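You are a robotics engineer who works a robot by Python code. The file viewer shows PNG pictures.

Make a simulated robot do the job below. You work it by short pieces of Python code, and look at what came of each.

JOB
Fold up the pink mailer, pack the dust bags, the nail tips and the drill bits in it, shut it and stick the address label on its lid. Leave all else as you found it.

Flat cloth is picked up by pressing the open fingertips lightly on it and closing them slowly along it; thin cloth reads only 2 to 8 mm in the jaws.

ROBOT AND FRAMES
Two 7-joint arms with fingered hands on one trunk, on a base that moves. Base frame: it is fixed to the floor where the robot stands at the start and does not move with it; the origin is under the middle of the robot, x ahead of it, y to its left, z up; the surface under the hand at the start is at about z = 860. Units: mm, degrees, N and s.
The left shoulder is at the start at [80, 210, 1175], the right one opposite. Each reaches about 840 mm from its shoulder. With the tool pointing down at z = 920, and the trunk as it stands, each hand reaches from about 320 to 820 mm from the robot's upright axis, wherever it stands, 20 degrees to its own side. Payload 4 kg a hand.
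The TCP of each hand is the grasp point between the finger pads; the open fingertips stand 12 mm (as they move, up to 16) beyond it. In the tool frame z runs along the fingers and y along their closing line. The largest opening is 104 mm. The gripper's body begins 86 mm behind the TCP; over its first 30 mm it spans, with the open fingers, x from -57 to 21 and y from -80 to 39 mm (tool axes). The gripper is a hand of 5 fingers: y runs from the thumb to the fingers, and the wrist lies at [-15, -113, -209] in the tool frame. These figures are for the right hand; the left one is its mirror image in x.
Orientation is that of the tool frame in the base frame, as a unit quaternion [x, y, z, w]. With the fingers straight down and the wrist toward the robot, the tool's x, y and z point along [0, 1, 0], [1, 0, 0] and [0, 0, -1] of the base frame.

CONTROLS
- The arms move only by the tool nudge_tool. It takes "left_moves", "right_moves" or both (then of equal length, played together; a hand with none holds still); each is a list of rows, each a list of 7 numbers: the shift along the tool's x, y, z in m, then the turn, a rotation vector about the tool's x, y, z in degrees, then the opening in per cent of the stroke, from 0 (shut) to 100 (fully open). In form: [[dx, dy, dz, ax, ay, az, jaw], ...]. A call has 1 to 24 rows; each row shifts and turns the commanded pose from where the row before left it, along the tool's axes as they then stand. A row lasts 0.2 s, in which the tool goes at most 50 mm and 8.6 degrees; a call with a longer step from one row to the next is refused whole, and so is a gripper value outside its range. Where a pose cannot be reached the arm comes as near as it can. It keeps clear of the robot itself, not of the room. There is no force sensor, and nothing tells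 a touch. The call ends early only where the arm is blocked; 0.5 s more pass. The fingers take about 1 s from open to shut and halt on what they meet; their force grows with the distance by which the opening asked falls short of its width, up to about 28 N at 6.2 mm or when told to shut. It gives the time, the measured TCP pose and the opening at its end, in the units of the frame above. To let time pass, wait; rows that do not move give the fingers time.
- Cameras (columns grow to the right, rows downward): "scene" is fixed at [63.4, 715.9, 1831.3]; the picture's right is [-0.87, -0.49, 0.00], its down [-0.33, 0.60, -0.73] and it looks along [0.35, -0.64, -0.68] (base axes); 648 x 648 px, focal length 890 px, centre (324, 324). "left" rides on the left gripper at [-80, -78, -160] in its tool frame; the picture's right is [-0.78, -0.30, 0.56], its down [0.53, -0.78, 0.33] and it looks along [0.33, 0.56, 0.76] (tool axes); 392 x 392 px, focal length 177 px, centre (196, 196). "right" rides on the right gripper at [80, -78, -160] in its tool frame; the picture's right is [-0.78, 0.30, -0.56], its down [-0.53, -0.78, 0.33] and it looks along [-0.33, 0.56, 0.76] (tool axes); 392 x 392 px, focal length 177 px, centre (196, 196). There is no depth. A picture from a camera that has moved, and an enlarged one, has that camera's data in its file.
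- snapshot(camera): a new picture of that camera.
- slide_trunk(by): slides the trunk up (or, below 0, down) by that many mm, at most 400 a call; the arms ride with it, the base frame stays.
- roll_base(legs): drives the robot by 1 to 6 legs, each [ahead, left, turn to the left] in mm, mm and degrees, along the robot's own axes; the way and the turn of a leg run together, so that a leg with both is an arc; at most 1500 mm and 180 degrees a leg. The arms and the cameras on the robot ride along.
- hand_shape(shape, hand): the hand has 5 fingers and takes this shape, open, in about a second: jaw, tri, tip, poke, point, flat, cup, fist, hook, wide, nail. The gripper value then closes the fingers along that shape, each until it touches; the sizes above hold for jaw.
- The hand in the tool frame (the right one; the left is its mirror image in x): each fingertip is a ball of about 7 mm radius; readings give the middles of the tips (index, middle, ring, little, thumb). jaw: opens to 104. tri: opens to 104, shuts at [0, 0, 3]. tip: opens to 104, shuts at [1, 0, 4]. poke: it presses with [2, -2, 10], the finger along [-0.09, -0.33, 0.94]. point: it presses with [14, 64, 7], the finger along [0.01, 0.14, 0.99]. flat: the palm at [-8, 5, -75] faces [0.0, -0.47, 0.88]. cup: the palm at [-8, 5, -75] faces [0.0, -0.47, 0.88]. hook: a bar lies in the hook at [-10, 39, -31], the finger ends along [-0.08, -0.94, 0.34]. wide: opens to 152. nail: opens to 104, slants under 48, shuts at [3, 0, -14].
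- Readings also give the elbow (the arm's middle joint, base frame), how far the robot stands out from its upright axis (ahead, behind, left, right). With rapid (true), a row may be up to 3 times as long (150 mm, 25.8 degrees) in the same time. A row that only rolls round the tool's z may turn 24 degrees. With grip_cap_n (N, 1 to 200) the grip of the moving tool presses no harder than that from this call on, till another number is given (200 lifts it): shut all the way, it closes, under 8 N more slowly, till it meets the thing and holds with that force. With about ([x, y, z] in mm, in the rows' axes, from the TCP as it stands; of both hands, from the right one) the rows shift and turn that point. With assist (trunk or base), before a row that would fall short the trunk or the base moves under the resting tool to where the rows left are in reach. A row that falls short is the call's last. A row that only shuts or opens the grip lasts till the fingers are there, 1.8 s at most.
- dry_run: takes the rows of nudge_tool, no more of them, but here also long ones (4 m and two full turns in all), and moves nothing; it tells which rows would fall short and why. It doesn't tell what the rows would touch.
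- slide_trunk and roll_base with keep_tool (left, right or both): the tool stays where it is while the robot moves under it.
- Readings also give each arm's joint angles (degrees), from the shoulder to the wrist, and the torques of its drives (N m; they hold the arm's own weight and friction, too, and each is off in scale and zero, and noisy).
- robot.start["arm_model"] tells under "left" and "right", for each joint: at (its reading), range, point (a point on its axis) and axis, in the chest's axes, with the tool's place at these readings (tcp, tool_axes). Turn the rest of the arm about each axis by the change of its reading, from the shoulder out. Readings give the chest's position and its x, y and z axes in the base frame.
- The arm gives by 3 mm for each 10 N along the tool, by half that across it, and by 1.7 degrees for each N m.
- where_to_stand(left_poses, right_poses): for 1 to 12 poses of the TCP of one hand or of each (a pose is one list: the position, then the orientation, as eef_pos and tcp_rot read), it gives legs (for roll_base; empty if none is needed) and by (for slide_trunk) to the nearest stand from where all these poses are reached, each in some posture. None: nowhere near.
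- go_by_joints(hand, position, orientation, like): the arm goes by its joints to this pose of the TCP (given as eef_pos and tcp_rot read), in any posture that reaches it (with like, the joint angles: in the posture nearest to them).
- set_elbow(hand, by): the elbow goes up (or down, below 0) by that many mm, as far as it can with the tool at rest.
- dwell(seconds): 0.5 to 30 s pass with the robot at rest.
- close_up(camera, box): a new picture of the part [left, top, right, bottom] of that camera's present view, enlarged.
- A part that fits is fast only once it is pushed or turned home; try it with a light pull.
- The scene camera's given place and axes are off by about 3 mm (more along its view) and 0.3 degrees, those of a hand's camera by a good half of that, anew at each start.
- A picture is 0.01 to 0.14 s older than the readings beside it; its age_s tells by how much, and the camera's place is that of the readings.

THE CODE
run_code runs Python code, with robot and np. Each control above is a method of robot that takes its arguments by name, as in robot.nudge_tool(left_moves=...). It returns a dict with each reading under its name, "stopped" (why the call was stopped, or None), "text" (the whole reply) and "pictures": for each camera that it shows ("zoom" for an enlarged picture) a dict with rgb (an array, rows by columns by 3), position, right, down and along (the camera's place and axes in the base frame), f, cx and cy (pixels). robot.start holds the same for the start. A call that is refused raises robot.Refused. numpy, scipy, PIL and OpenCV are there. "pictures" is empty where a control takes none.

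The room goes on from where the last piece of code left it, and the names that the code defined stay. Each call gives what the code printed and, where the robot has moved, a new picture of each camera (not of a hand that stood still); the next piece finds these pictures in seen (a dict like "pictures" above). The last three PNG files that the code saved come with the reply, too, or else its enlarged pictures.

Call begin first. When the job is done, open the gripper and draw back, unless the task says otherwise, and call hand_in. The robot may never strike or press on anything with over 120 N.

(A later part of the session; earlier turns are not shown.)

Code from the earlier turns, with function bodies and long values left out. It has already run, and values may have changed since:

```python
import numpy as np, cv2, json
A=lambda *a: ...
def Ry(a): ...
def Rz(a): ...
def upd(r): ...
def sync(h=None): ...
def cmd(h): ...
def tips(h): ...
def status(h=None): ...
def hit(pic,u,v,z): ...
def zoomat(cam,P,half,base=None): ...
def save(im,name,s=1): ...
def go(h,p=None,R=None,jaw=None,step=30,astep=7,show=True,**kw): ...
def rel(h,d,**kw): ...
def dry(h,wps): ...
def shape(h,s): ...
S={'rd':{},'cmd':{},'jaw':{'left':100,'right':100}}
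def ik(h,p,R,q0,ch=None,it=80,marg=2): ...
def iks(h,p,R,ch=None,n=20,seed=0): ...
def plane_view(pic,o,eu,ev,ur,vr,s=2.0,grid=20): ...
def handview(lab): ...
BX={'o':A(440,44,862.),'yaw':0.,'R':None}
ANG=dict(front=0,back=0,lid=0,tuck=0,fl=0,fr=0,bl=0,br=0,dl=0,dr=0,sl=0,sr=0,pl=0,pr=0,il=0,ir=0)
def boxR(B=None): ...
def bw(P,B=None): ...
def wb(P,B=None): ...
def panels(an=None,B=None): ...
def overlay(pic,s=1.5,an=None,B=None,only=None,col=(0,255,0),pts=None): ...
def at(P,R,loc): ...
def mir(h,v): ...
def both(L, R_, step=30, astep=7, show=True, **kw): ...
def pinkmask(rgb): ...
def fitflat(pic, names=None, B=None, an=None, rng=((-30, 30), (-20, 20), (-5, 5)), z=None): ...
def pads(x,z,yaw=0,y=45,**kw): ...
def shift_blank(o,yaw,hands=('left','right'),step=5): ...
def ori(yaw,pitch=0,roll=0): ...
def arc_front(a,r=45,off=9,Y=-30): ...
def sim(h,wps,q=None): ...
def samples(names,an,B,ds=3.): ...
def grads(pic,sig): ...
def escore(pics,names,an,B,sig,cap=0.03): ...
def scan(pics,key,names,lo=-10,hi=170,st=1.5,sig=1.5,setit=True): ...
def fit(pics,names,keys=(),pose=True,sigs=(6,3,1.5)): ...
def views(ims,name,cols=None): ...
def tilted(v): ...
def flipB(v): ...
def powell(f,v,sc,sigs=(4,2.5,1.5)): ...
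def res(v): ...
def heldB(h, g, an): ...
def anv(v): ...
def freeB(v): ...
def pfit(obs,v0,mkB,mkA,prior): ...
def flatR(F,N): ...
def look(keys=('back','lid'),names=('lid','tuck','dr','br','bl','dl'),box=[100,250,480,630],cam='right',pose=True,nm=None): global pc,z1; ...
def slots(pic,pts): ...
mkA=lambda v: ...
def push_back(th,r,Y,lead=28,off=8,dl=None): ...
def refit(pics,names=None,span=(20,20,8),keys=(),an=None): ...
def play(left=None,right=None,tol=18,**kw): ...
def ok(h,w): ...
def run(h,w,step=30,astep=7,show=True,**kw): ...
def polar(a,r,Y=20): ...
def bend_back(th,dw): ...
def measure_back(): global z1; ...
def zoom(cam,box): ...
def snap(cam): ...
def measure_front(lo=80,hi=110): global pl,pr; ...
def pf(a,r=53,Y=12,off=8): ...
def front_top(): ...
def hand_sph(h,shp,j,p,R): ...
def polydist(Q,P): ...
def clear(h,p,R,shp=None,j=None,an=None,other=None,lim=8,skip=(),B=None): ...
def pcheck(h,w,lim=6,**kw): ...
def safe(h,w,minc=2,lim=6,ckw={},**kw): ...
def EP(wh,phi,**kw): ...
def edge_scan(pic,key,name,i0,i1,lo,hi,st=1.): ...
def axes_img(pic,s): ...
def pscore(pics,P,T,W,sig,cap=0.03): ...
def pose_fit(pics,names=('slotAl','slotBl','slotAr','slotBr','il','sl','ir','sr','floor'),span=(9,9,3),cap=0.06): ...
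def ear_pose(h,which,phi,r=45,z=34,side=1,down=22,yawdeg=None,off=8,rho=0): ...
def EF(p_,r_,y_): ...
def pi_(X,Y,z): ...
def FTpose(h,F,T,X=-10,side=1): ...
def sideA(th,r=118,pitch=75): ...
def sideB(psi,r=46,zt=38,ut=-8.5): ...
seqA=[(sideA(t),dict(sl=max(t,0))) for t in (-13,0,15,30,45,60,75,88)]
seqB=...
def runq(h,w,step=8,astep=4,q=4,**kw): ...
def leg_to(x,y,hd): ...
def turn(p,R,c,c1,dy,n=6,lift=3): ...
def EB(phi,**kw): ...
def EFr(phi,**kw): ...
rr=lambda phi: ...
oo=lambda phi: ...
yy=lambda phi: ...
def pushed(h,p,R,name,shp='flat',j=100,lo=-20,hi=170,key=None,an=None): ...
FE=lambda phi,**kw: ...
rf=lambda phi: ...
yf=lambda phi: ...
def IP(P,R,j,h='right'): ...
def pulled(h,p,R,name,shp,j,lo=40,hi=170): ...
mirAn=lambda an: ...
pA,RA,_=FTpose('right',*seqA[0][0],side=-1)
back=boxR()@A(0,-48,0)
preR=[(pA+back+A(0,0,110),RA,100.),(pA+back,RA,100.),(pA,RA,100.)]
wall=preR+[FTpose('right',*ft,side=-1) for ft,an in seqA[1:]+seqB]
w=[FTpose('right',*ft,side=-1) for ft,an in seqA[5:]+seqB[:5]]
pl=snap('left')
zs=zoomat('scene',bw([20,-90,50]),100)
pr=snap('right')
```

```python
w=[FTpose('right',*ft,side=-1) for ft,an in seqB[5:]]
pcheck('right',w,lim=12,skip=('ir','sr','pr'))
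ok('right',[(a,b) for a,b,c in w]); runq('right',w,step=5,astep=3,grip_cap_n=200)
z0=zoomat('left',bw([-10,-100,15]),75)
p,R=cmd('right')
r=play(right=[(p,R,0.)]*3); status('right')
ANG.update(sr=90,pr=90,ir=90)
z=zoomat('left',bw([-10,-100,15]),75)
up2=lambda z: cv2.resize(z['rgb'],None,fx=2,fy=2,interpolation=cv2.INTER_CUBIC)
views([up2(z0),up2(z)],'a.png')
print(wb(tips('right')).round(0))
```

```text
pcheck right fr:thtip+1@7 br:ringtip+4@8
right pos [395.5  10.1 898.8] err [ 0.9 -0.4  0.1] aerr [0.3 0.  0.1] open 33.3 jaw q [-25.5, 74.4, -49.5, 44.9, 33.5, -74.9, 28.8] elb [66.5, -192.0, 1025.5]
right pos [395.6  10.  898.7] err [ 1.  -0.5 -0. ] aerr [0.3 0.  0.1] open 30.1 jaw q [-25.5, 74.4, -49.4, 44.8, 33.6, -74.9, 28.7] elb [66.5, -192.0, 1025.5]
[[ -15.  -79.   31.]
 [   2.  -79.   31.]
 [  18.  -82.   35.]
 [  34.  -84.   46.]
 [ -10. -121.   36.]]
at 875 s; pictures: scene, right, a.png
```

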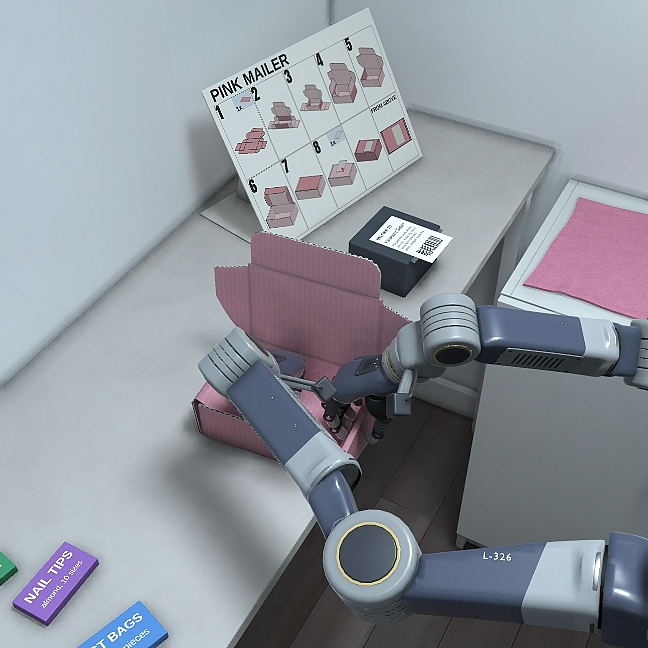

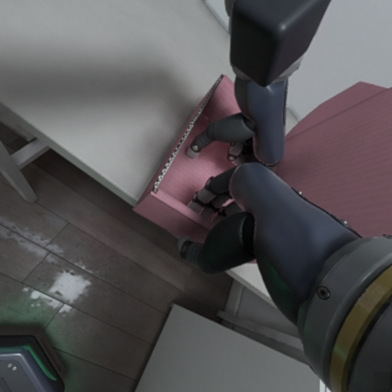

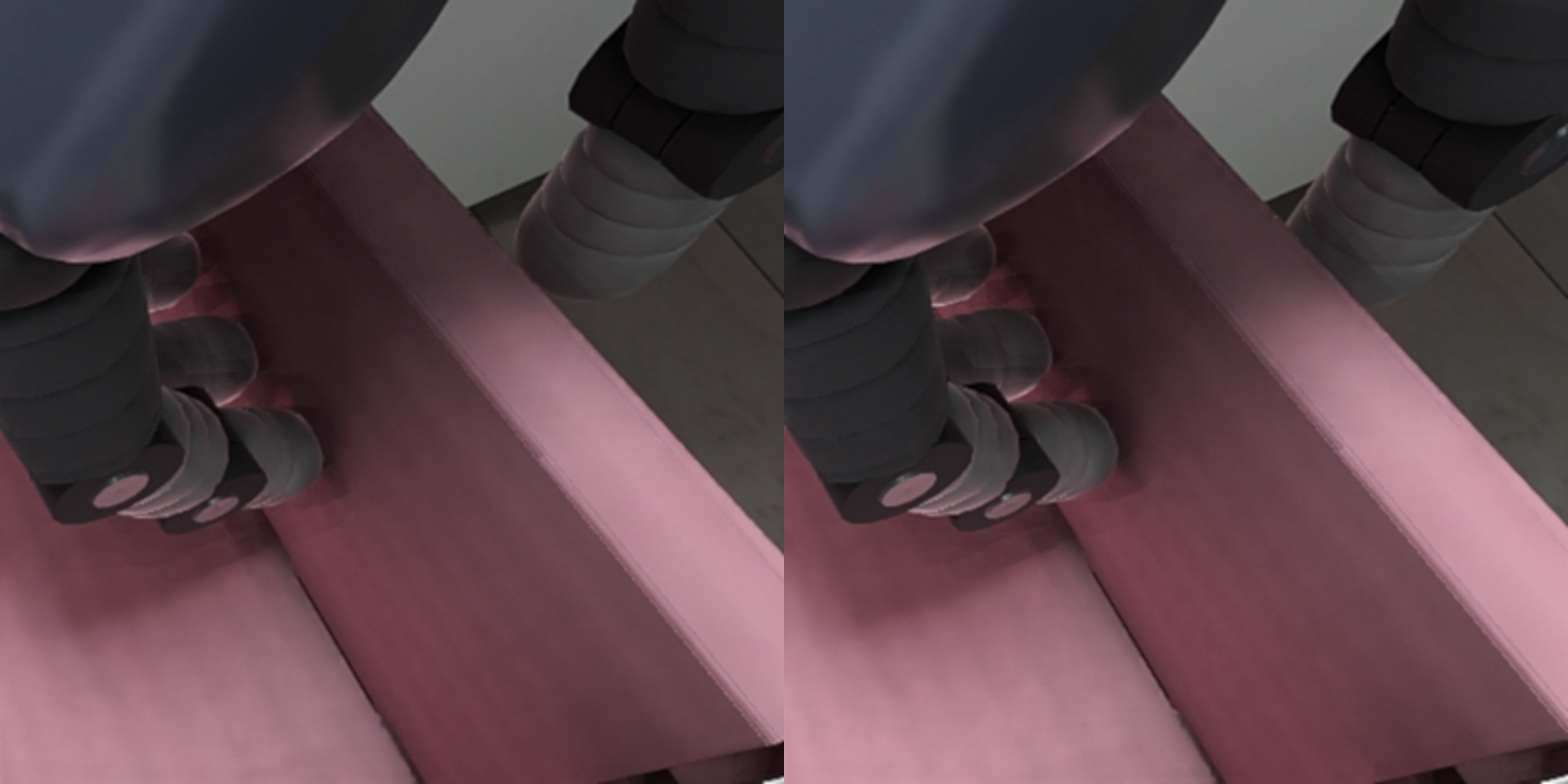

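```python
upd(robot.dwell(seconds=1.5)); status()
z=zoomat('left',bw([-10,-100,15]),75)
for u,v in [(1095-784,575),(1180-784,715)]: print(wb(hit(z,u/2,v/2,864)).round(1))
for u,v in [(1340-784,455),(1160-784,92),(1565-784,520)]: print(wb(hit(z,u/2,v/2,930)).round(1))
z2=zoomat('right',bw([-50,-105,45]),60)
views([up2(z),up2(z2)],'a.png'); print(wb(tips('right')).round(0))
```

```text
left pos [513.1  12.  874.8] err [-0.4  0.1 10.8] aerr [-0.3 -0.3  0. ] open 71.3 tip q [35.7, 80.2, -73.5, 39.3, 101.8, -70.5, -57.8] elb [242.3, 273.8, 1064.4]
right pos [395.6  10.  898.7] err [ 1.  -0.5 -0. ] aerr [0.3 0.  0.1] open 30.1 jaw q [-25.5, 74.4, -49.4, 44.8, 33.6, -74.9, 28.7] elb [66.5, -192.0, 1025.5]
[-27.  -77.5   2. ]
[-50.2 -77.6   2. ]
[-41.7 -99.1  68. ]
[   2.6 -107.8   68. ]
[ -53.1 -108.2   68. ]
[[ -15.  -79.   31.]
 [   2.  -79.   31.]
 [  18.  -82.   35.]
 [  34.  -84.   46.]
 [ -10. -121.   36.]]
at 879 s; pictures: scene, a.png
```

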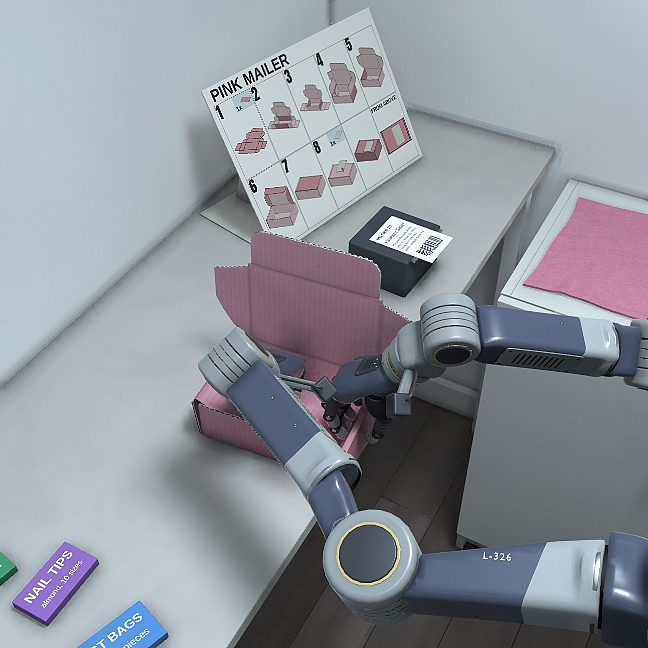

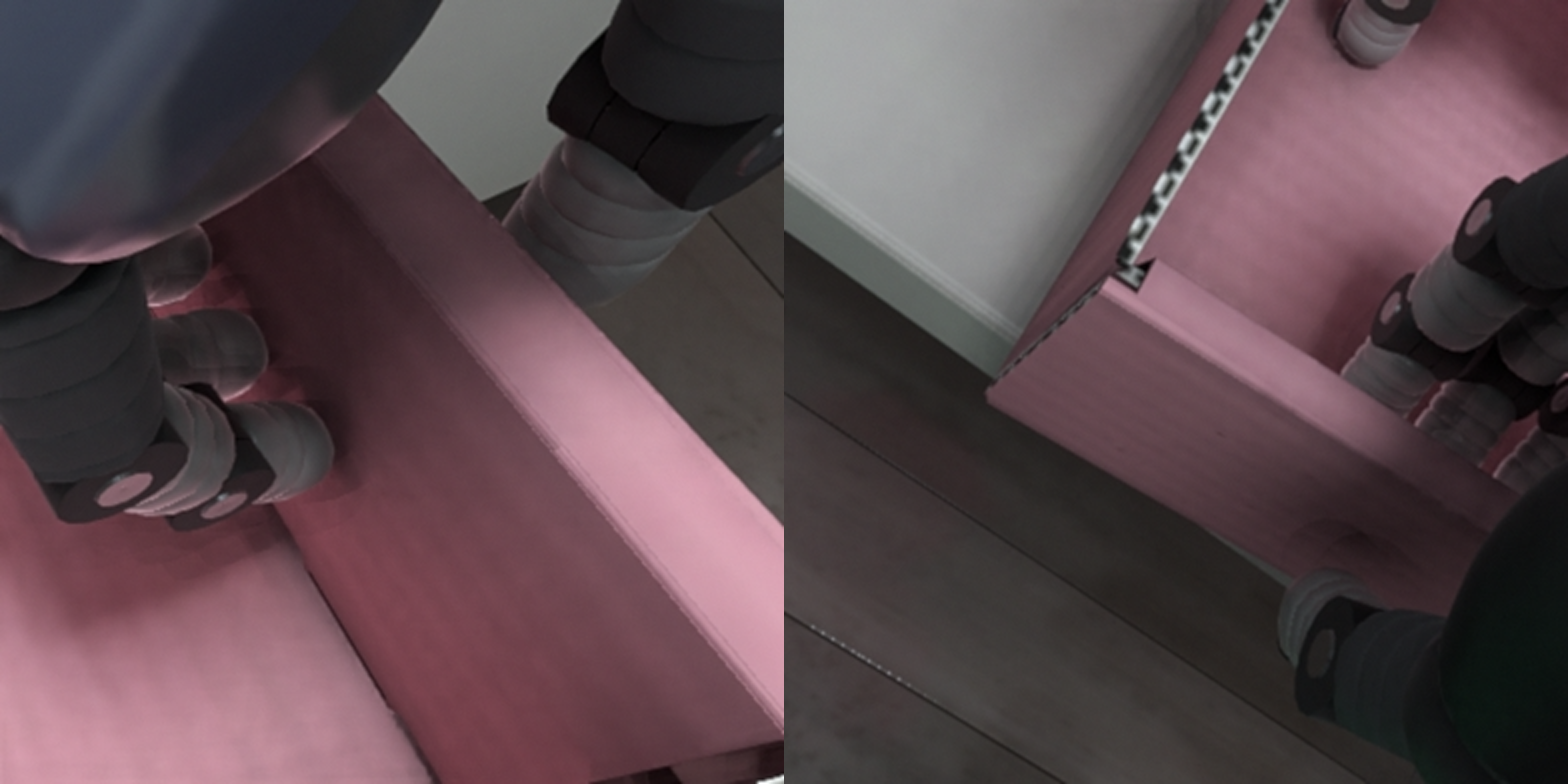

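```python
p,R=cmd('right')
p1=p+boxR()@A(0,5,-5)
play(right=[(p+boxR()@A(0,2.5,-2),R,32.),(p1,R,32.),(p1,R,32.)]); status('right'); print(wb(tips('right')).round(0))
play(right=[(p1,R,0.)]*3,grip_cap_n=200); status('right'); print(wb(tips('right')).round(0))
z=zoomat('left',bw([-10,-100,15]),75); z2=zoomat('right',bw([-50,-105,45]),60)
views([up2(z),up2(z2)],'a.png')
```

```text
right pos [398.8   9.8 893.3] err [-0.8 -1.2 -0.4] aerr [0.3 0.  0.1] open 33.3 jaw q [-26.1, 74.4, -49.4, 43.1, 33.5, -73.7, 28.3] elb [64.1, -190.7, 1030.0]
[[ -15.  -76.   26.]
 [   2.  -76.   26.]
 [  19.  -77.   30.]
 [  35.  -74.   41.]
 [  -9. -125.   30.]]
right pos [397.    9.8 891.2] err [-2.6 -1.2 -2.5] aerr [0.2 0.4 0.4] open 20.2 jaw q [-26.0, 74.1, -49.5, 43.4, 33.5, -73.9, 28.3] elb [67.9, -187.9, 1027.5]
[[ -13.  -84.   25.]
 [   2.  -84.   25.]
 [  18.  -84.   29.]
 [  32.  -82.   40.]
 [  -9. -110.   28.]]
at 884 s; pictures: scene, right, a.png
```

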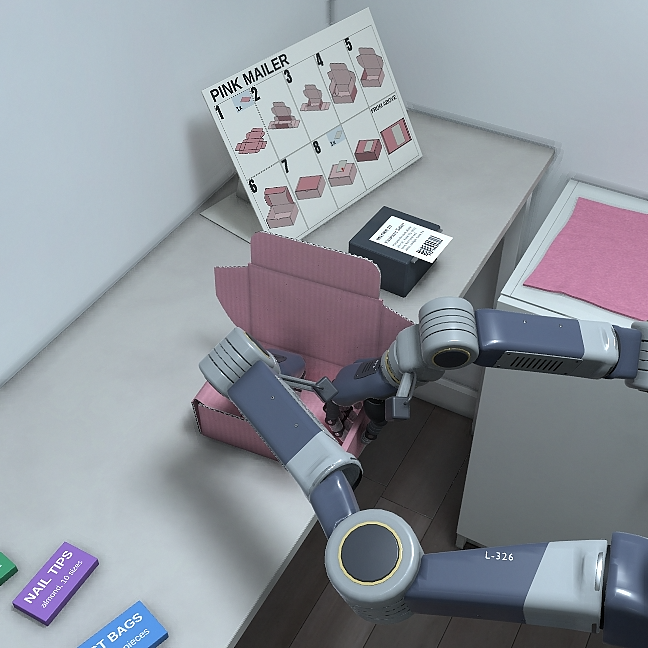

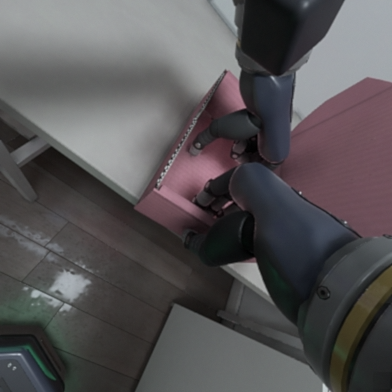

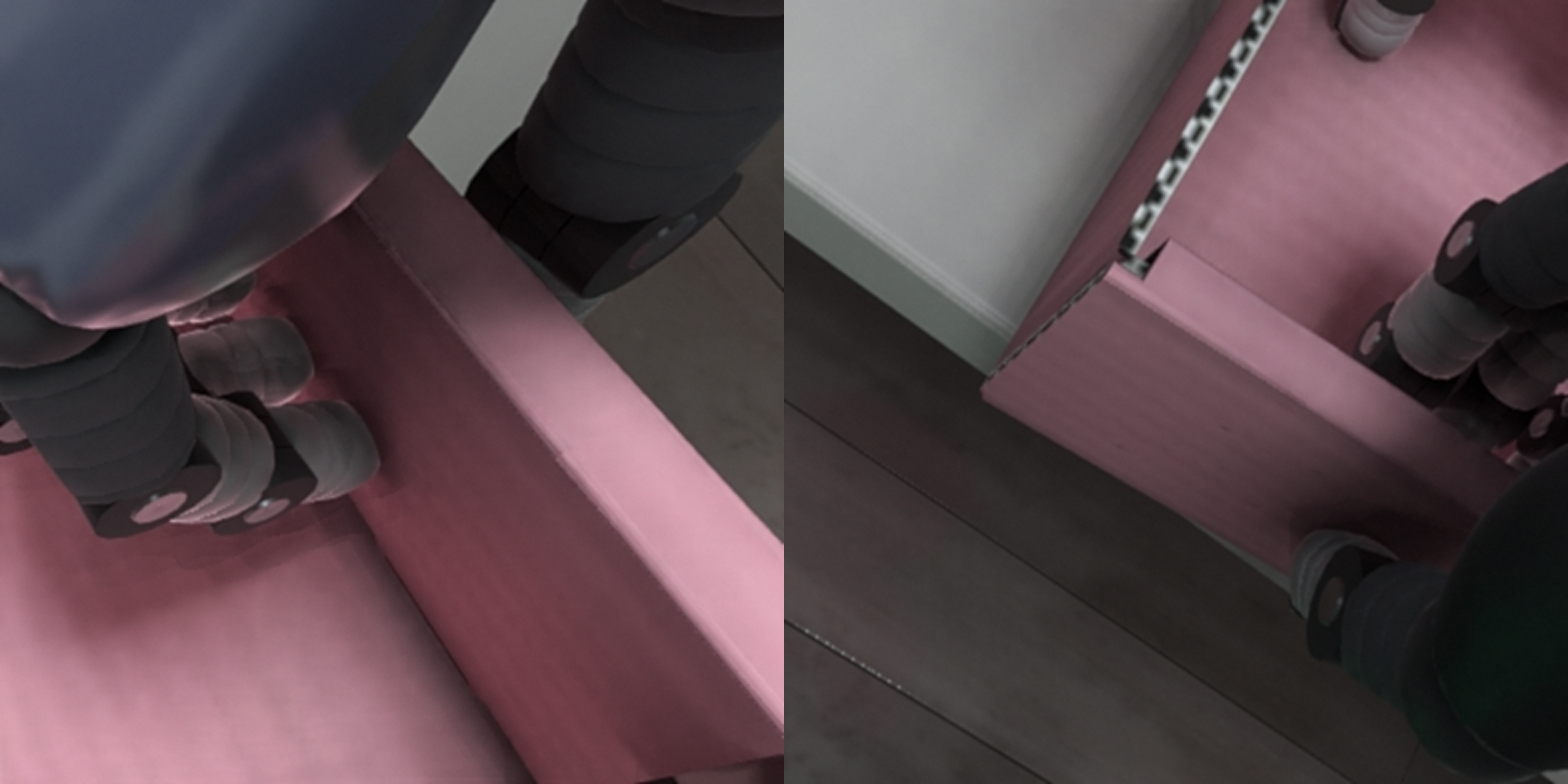

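```python
p,R=cmd('right')
p1=p+boxR()@A(0,-6,0)
play(right=[(p+boxR()@A(0,-3,0),R,0.),(p1,R,0.),(p1,R,0.)]); status('right'); print(wb(tips('right')).round(0))
z0=zoomat('left',bw([-10,-100,15]),75)
play(right=[(p1,R,20.),(p1,R,20.)]); play(right=[(p1,R,0.)]*3,grip_cap_n=200); status('right'); print(wb(tips('right')).round(0))
z=zoomat('left',bw([-10,-100,15]),75)
views([up2(z0),up2(z)],'a.png')
```

```text
right pos [393.3  10.1 892.3] err [-0.3 -0.3 -1.4] aerr [0.2 0.4 0.2] open 14.0 jaw q [-25.3, 73.4, -49.6, 45.8, 33.1, -74.9, 29.2] elb [65.5, -190.3, 1024.0]
[[ -17.  -91.   26.]
 [   1.  -89.   26.]
 [  17.  -90.   29.]
 [  32.  -88.   43.]
 [ -11. -109.   31.]]
right pos [393.5  11.9 896.2] err [-0.1  1.5  2.5] aerr [ 0.3 -0.1  0.3] open 12.5 jaw q [-25.3, 73.6, -49.5, 45.9, 33.0, -74.8, 29.3] elb [65.5, -190.3, 1023.8]
[[ -18.  -91.   29.]
 [  -0.  -90.   30.]
 [  16.  -91.   33.]
 [  30.  -92.   45.]
 [ -12. -109.   34.]]
at 888 s; pictures: scene, right, a.png
```

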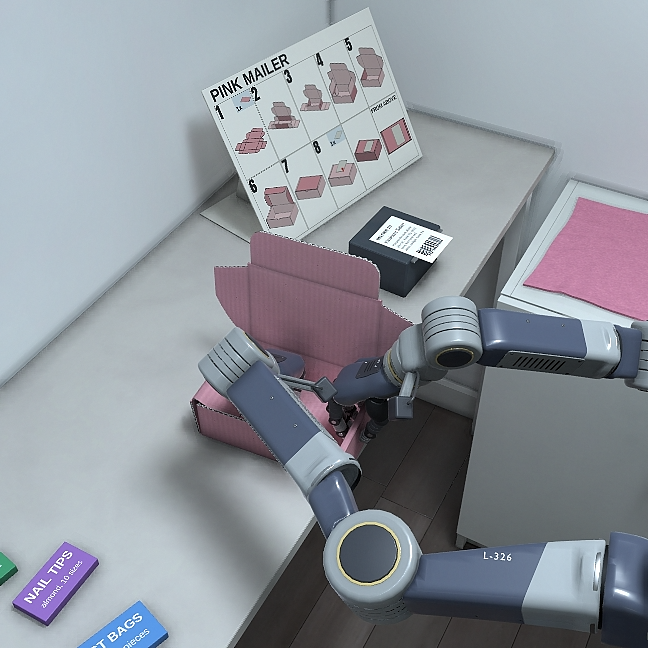

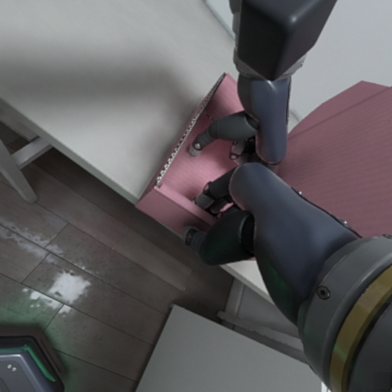

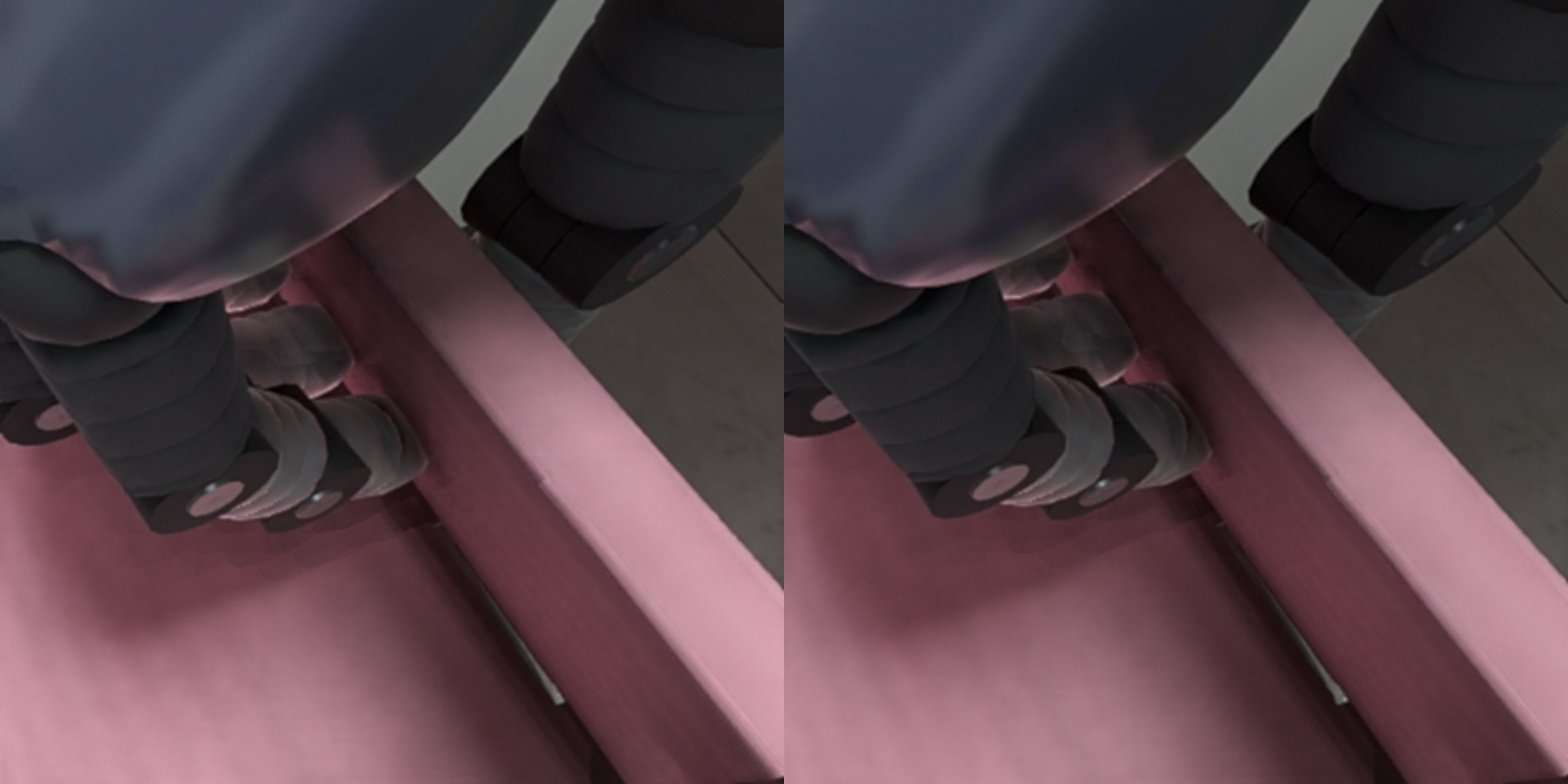

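```python
upd(robot.dwell(seconds=8))
p,R=cmd('right')
play(right=[(p,R,16.),(p,R,24.),(p,R,32.),(p,R,40.),(p,R,40.)]); upd(robot.dwell(seconds=1)); status()
z=zoomat('left',bw([-10,-100,15]),75); z2=zoomat('right',bw([-50,-105,45]),60)
views([up2(z),up2(z2)],'a.png'); print(wb(tips('right')).round(0))
```

```text
left pos [513.3  12.3 874.8] err [-0.2  0.4 10.8] aerr [-0.3 -0.4  0. ] open 71.5 tip q [35.6, 80.2, -73.5, 39.1, 101.7, -70.5, -58.0] elb [244.1, 277.1, 1063.9]
right pos [393.3  10.7 894.5] err [-0.3  0.3  0.8] aerr [ 0.3  0.  -0. ] open 42.3 jaw q [-25.3, 73.4, -49.6, 46.0, 32.8, -74.9, 29.6] elb [62.5, -190.6, 1022.1]
[[ -16.  -78.   27.]
 [   1.  -78.   27.]
 [  17.  -77.   30.]
 [  33.  -75.   42.]
 [ -11. -133.   31.]]
at 900 s; pictures: scene, right, a.png
```

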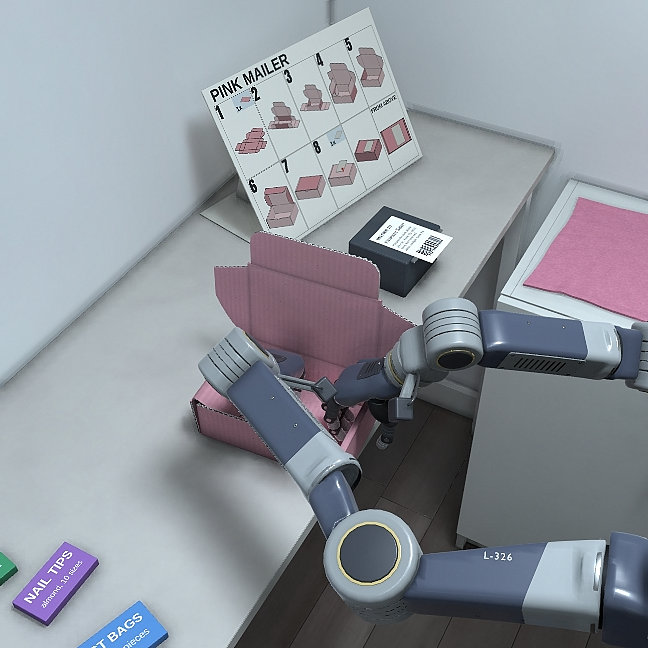

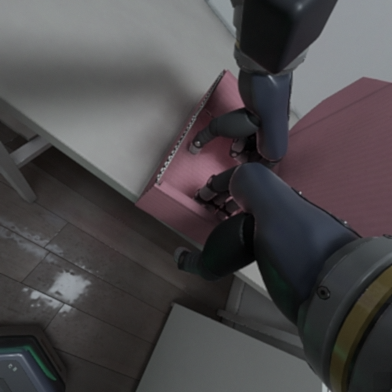

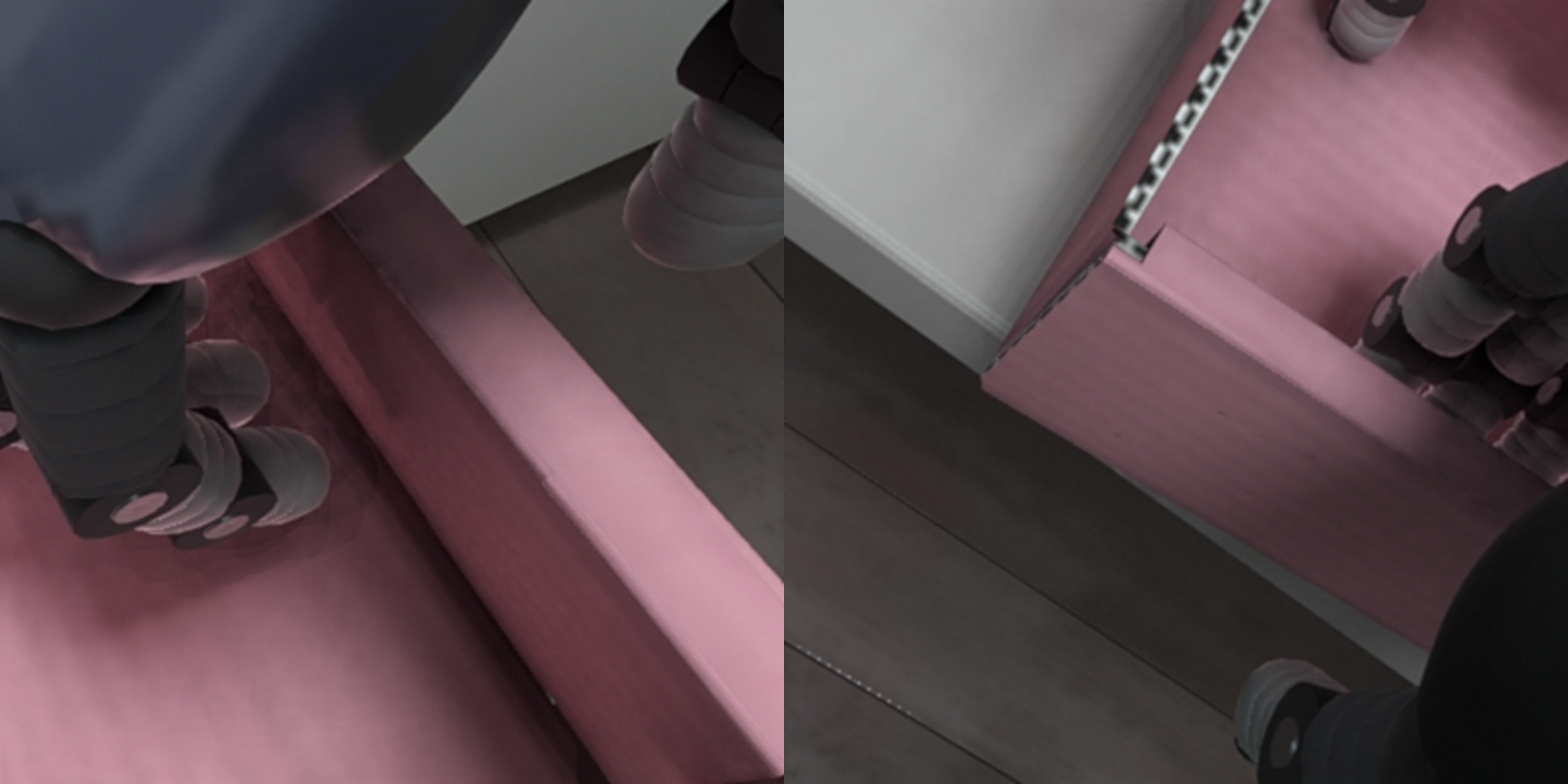

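```python
p,R=cmd('right'); b=wb(p); b[1]=-103.5; b[2]=35
go('right',bw(b),R,show=False); p,R=cmd('right')
play(right=[(p,R,0.)]*2,grip_cap_n=12); status('right')
rel('left',[0,0,20])
pL,RL=cmd('left')
w=[(bw([-5,18,45]),RL,40.),(bw([-20,35,150]),RL,40.),(A(450,200,1060),ori(-60,0),40.),(A(330,330,1080),ori(-15,5),40.)]
safe('left',w)
zs=zoomat('scene',bw([0,0,60]),170); pl=snap('left'); pr=snap('right')
views([overlay(zs,1.2),overlay(pr,2)],'a.png')
```

```text
right pos [395.   11.7 896.9] err [-0.6  1.1 -0.1] aerr [ 0.2 -0.1  0.2] open 9.4 jaw q [-25.7, 74.0, -49.4, 45.0, 33.0, -74.8, 29.0] elb [67.4, -188.8, 1024.8]
left pos [511.   10.3 884.5] err [-2.5 -1.6  0.5] aerr [ 0.  -0.1  0. ] open 76.3 tip q [36.1, 81.0, -72.9, 40.4, 101.3, -71.6, -56.4] elb [245.1, 279.2, 1071.0]
left pos [ 326.7  330.8 1077.7] err [-3.3  0.8 -2.3] aerr [-0.1  0.1 -0.2] open 41.1 tip q [104.5, 85.9, -51.2, 104.2, 89.5, -87.0, 8.0] elb [-3.4, 496.7, 1091.9]
at 909 s; pictures: scene, right, left, a.png
```

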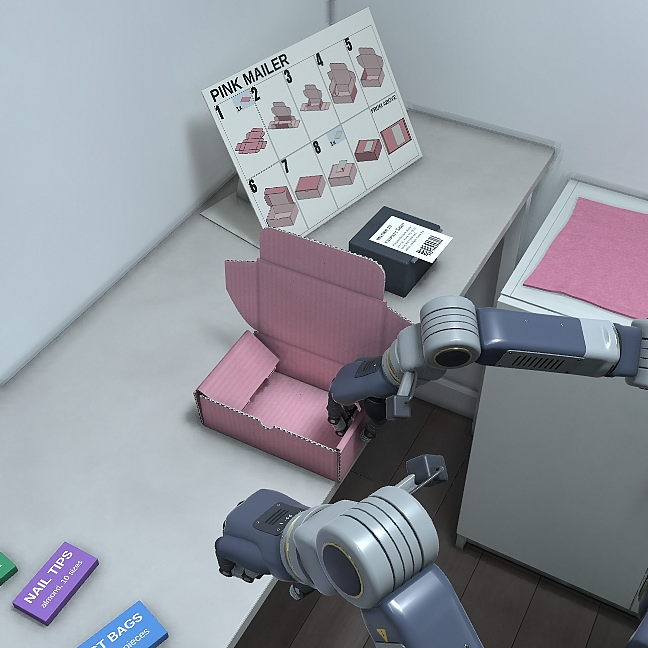

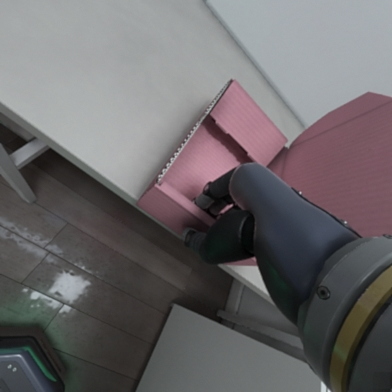

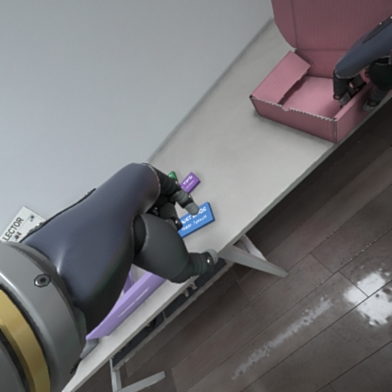

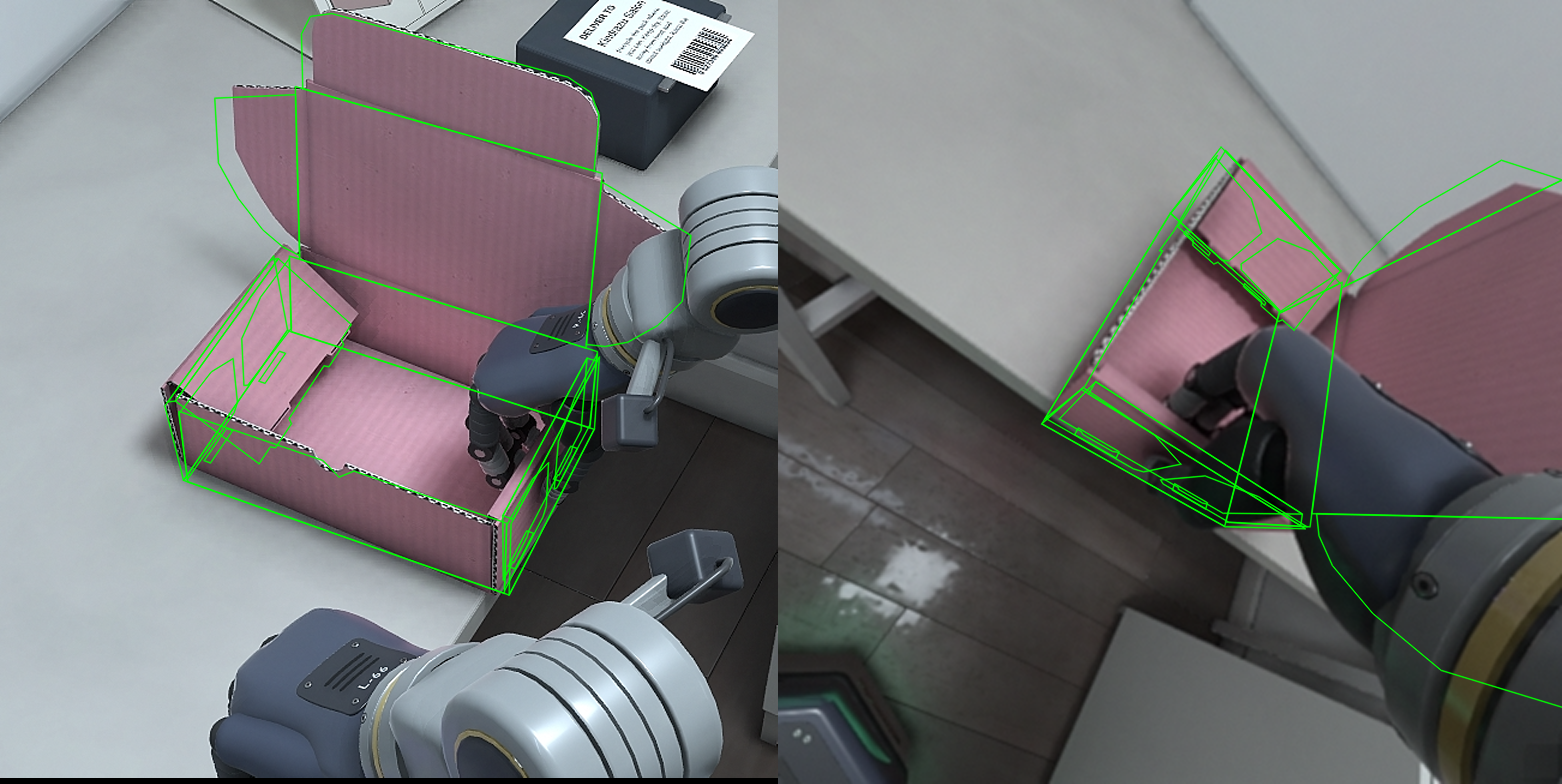

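```python
p,R=cmd('right'); run('right',[(p+A(0,0,3),R),(p+A(30,0,3),R)],step=8); BX['o']=BX['o']+A(30,0,0)
r=upd(robot.roll_base(legs=[leg_to(-110,0,4)],keep_tool='both')); print(r['stopped'],S['rd']['robot x, y, heading']); sync()
p,R=cmd('right'); c=p+Rz(-86)@A(10,103.5,0); c[2]=862; c1=A(530,10,862.)
w=turn(p,R,c,c1,86,lift=0); sim('right',w)
run('right',w,step=15,astep=5)
BX.update(o=c1.copy(),yaw=0); ANG.update(sl=82,pl=65,il=65)
zs=zoomat('scene',bw([0,0,60]),170); pl=zoomat('left',bw([0,0,60]),100); pr=snap('right')
views([overlay(zs,1.2),overlay(pl,2)],'a.png')
```

```text
right pos [427.5  10.9 900.3] err [1.9 0.3 0.3] aerr [ 0.3  0.1 -0. ] open 9.8 jaw q [-30.0, 78.5, -48.0, 31.1, 34.7, -68.7, 24.1] elb [75.8, -167.5, 1054.9]
None [-100.3, 26.5, 3.7]
sim right [ 20.  74. -44.  41.  77. -96. -74.] worst 0.1 elbow [ 261. -267. 1030.] wrist [ 540. -193. 1116.]
right pos [520.8 -89.9 900.8] err [0.8 3.6 0.9] aerr [ 0.2  0.2 -0.2] open 9.8 jaw q [19.2, 73.6, -41.3, 42.7, 74.5, -98.0, -71.8] elb [263.7, -266.4, 1020.4]
at 919 s; pictures: scene, right, a.png
```

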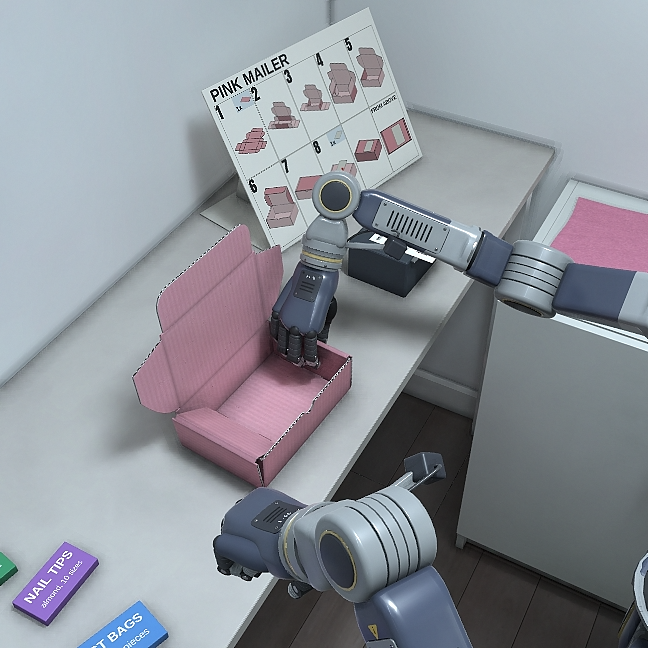

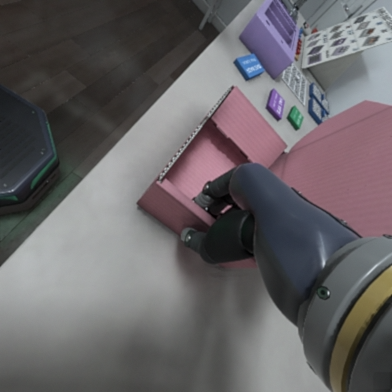

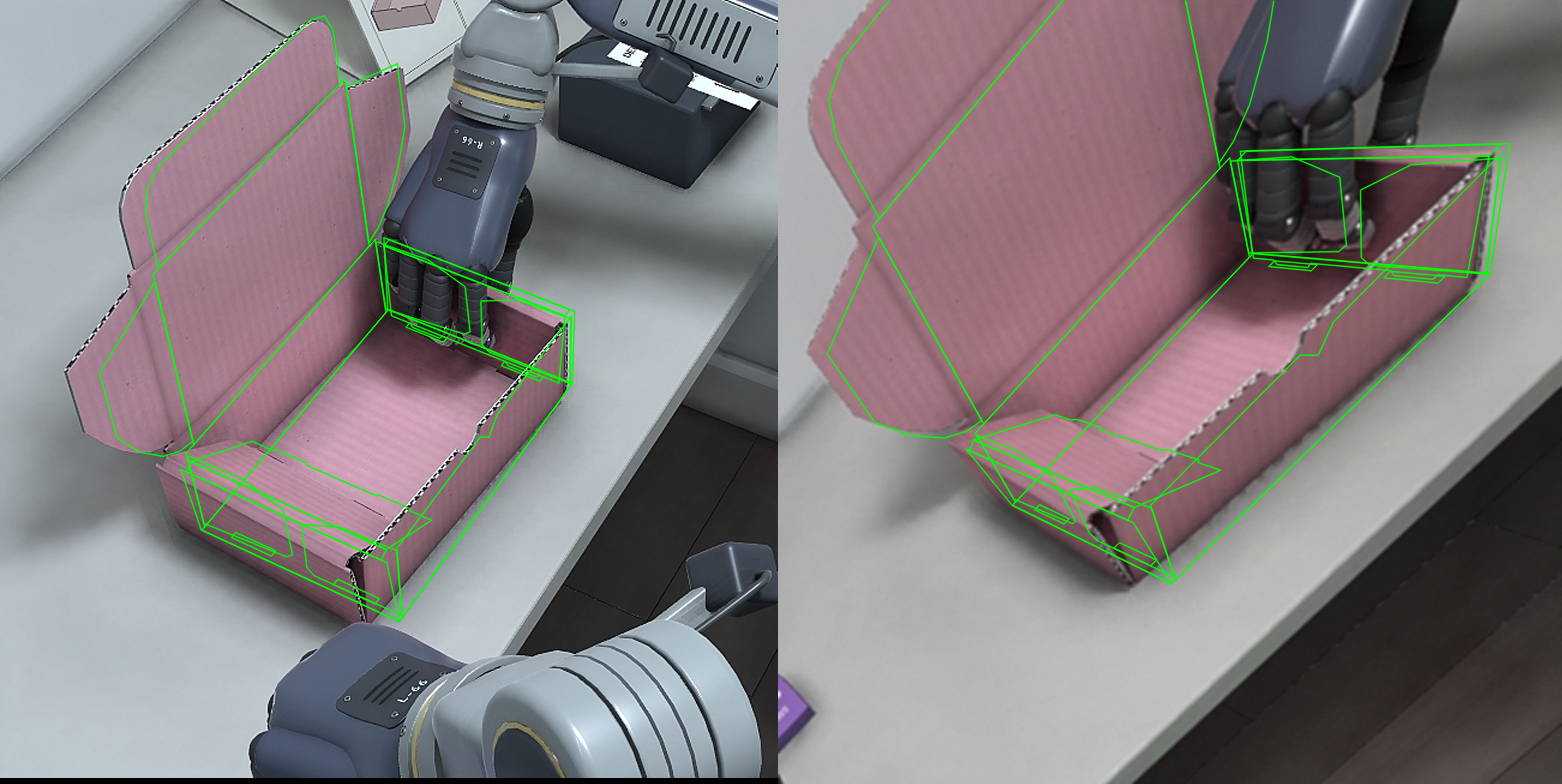

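```python
p,R=cmd('right'); run('right',[(p+A(0,-2,0),Rz(4)@R),(p+A(0,-2,-3.5),Rz(4)@R)],step=8,astep=2)
go('right',jaw=32,show=False); upd(robot.dwell(seconds=1))
zs=zoomat('scene',bw([0,0,60]),170); pl=zoomat('left',bw([0,0,60]),100); pr=snap('right')
nmB=['floor','front','back','lid','tuck','dr','dl','sr','il','sl']
BX.update(o=A(533,16,862.),yaw=0)
refit([zs,pl,pr],nmB,span=(9,9,4))
fit([zs,pl,pr],nmB,keys=('front','back','sl','il','lid'),sigs=(2.5,1.3))
views([overlay(zs,1.2),overlay(pl,2)],'a.png'); save(overlay(pr,2),'b.png'); print(wb(tips('right')).round(0))
```

```text
right pos [521.  -94.4 896.9] err [1.  1.1 0.5] aerr [0.1 0.1 0. ] open 9.9 jaw q [18.3, 74.6, -41.4, 39.2, 75.0, -99.4, -77.3] elb [265.8, -262.1, 1023.9]
fit [529.4  14.8 862. ] -0.5 {} 0.55
fit [530.4  15.7 862. ] -0.7 {'front': 90.5, 'back': 86.4, 'sl': 82.7, 'il': 63.7, 'lid': -0.2} 0.57
[[ -16.  -86.   29.]
 [   0.  -84.   29.]
 [  17.  -82.   32.]
 [  33.  -78.   45.]
 [  -5. -133.   33.]]
at 923 s; pictures: scene, right, a.png, b.png
```

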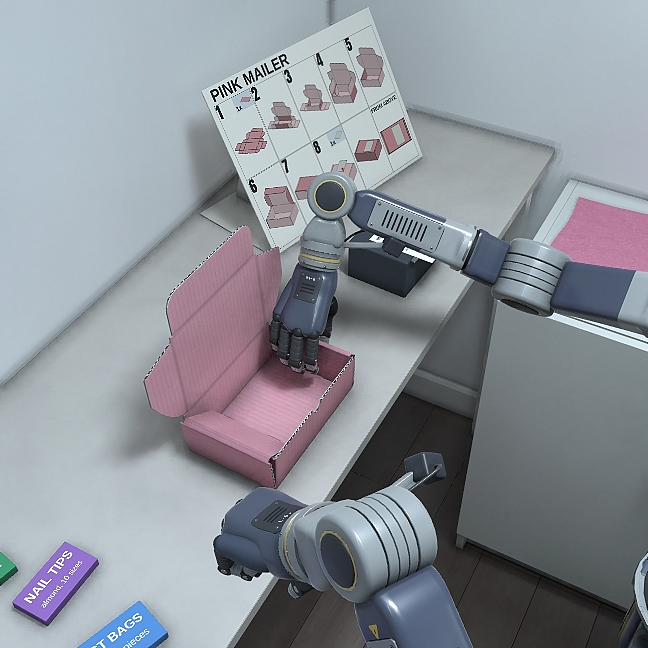

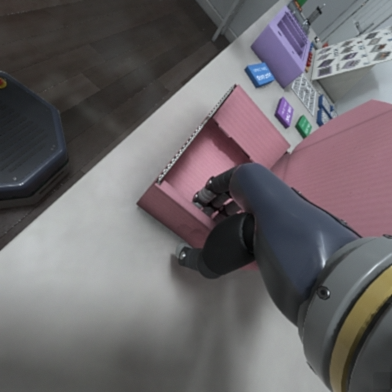

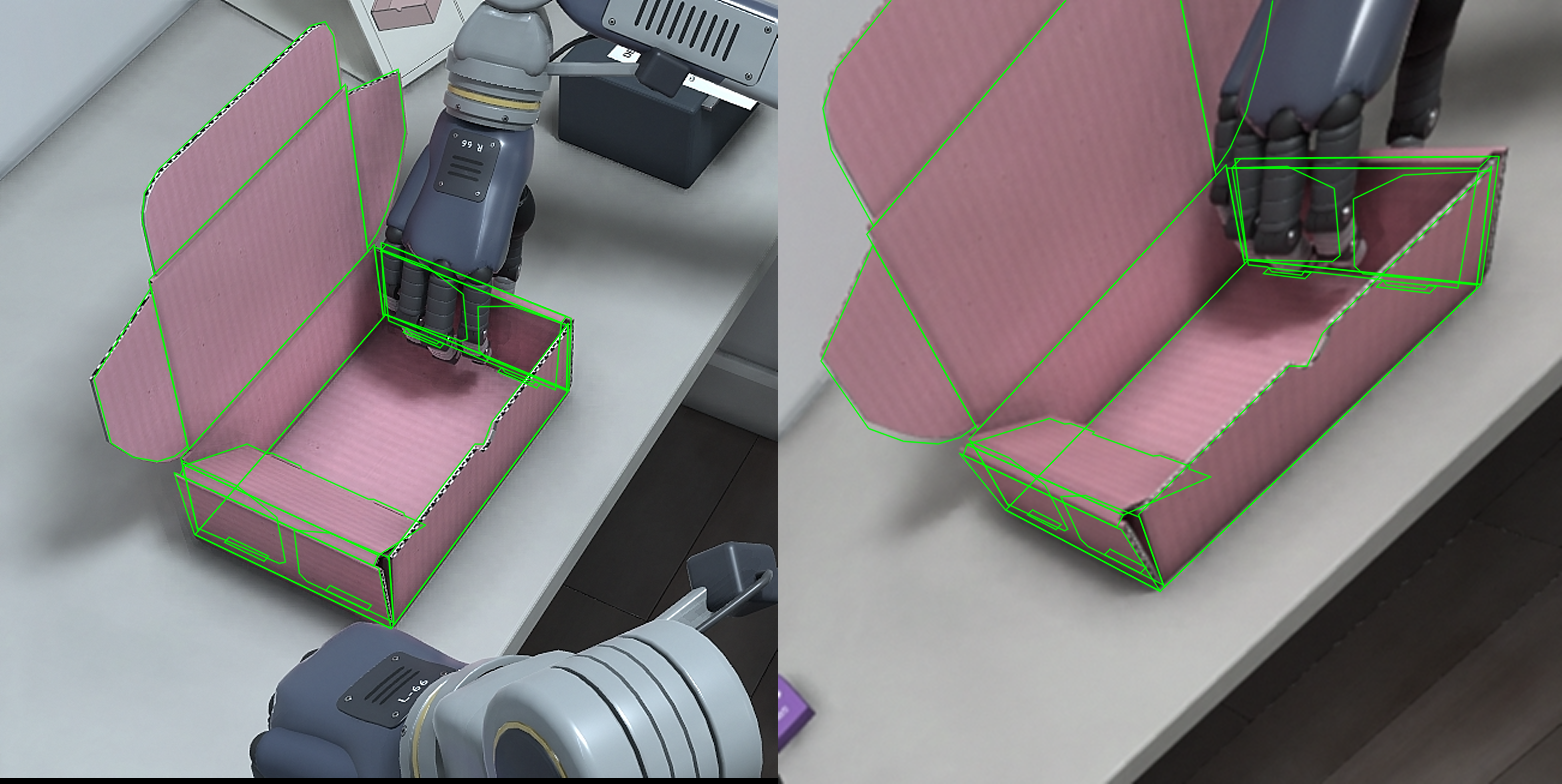

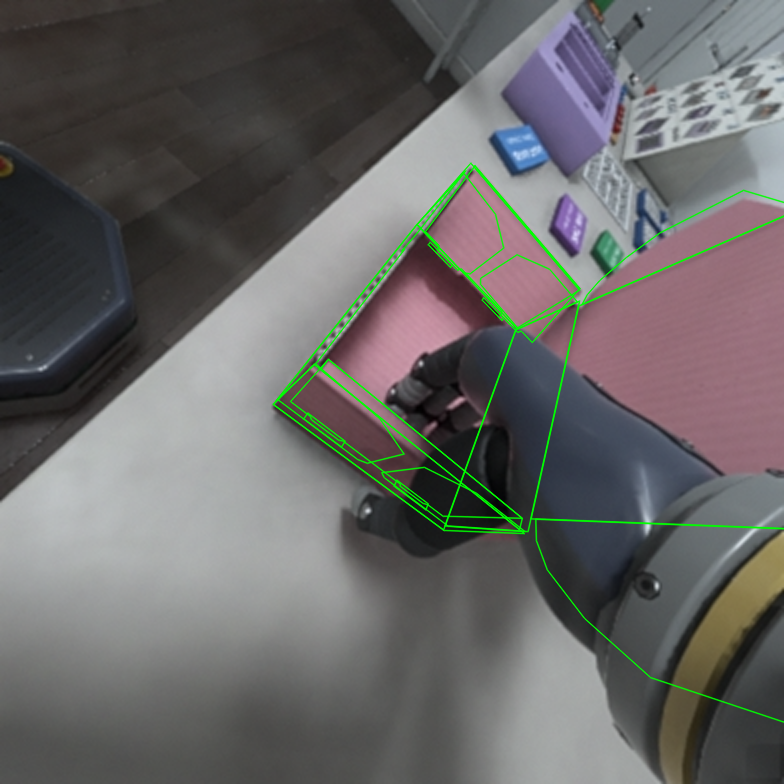

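```python
BX['o']=A(530.4,14,862.)
pR_,RR_=bw([-10,-104,35]),ori(BX['yaw']+90,0)
go('right',pR_,RR_,show=False); play(right=[(pR_,RR_,0.)]*2,grip_cap_n=6); status('right')
shape('left','jaw')
s0=FTpose('left',A(48,70),A(-26,52))
w=[(A(470,220,1040),ori(-60,0),80.),(s0[0]+A(0,0,60),s0[1],s0[2]),s0]
safe('left',w)
w=[FTpose('left',A(47,54),A(-14,44))]+[FTpose('left',*ft) for ft,an in seqB[6:8]]+[FTpose('left',A(17,29),A(-8.5,30))]
ok('left',[(a,b) for a,b,c in w]); runq('left',w,step=5,astep=3,grip_cap_n=200)
ANG.update(sl=90,pl=84,il=84)
z=zoomat('right',bw([-10,100,20]),50); z2=zoomat('left',bw([-50,105,45]),60)
views([up2(z),up2(z2)],'a.png'); print(wb(tips('left')).round(0))
```

```text
right pos [520.  -86.6 898.4] err [0.8 3.3 1.4] aerr [0.  0.1 0.1] open 6.3 jaw q [20.5, 71.1, -39.4, 45.1, 75.0, -96.3, -70.4] elb [257.0, -268.9, 1006.0]
left pos [522.  110.4 926.6] err [ 0.4 -2.   0.2] aerr [-0.1  0.  -0. ] open 63.4 jaw q [10.7, 80.5, -57.1, 28.0, 106.6, -87.6, -80.5] elb [240.4, 331.4, 1062.7]
left pos [519.8 117.2 898.1] err [-1.8 -1.   3.1] aerr [-0.2 -0.1  0.1] open 17.4 jaw q [7.4, 82.2, -63.4, 29.4, 96.7, -86.6, -75.3] elb [250.8, 318.6, 1074.0]
[[-18.  91.  34.]
 [ -1.  89.  34.]
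 [ 15.  89.  35.]
 [ 32.  87.  48.]
 [-12. 109.  38.]]
at 934 s; pictures: scene, right, left, a.png
```

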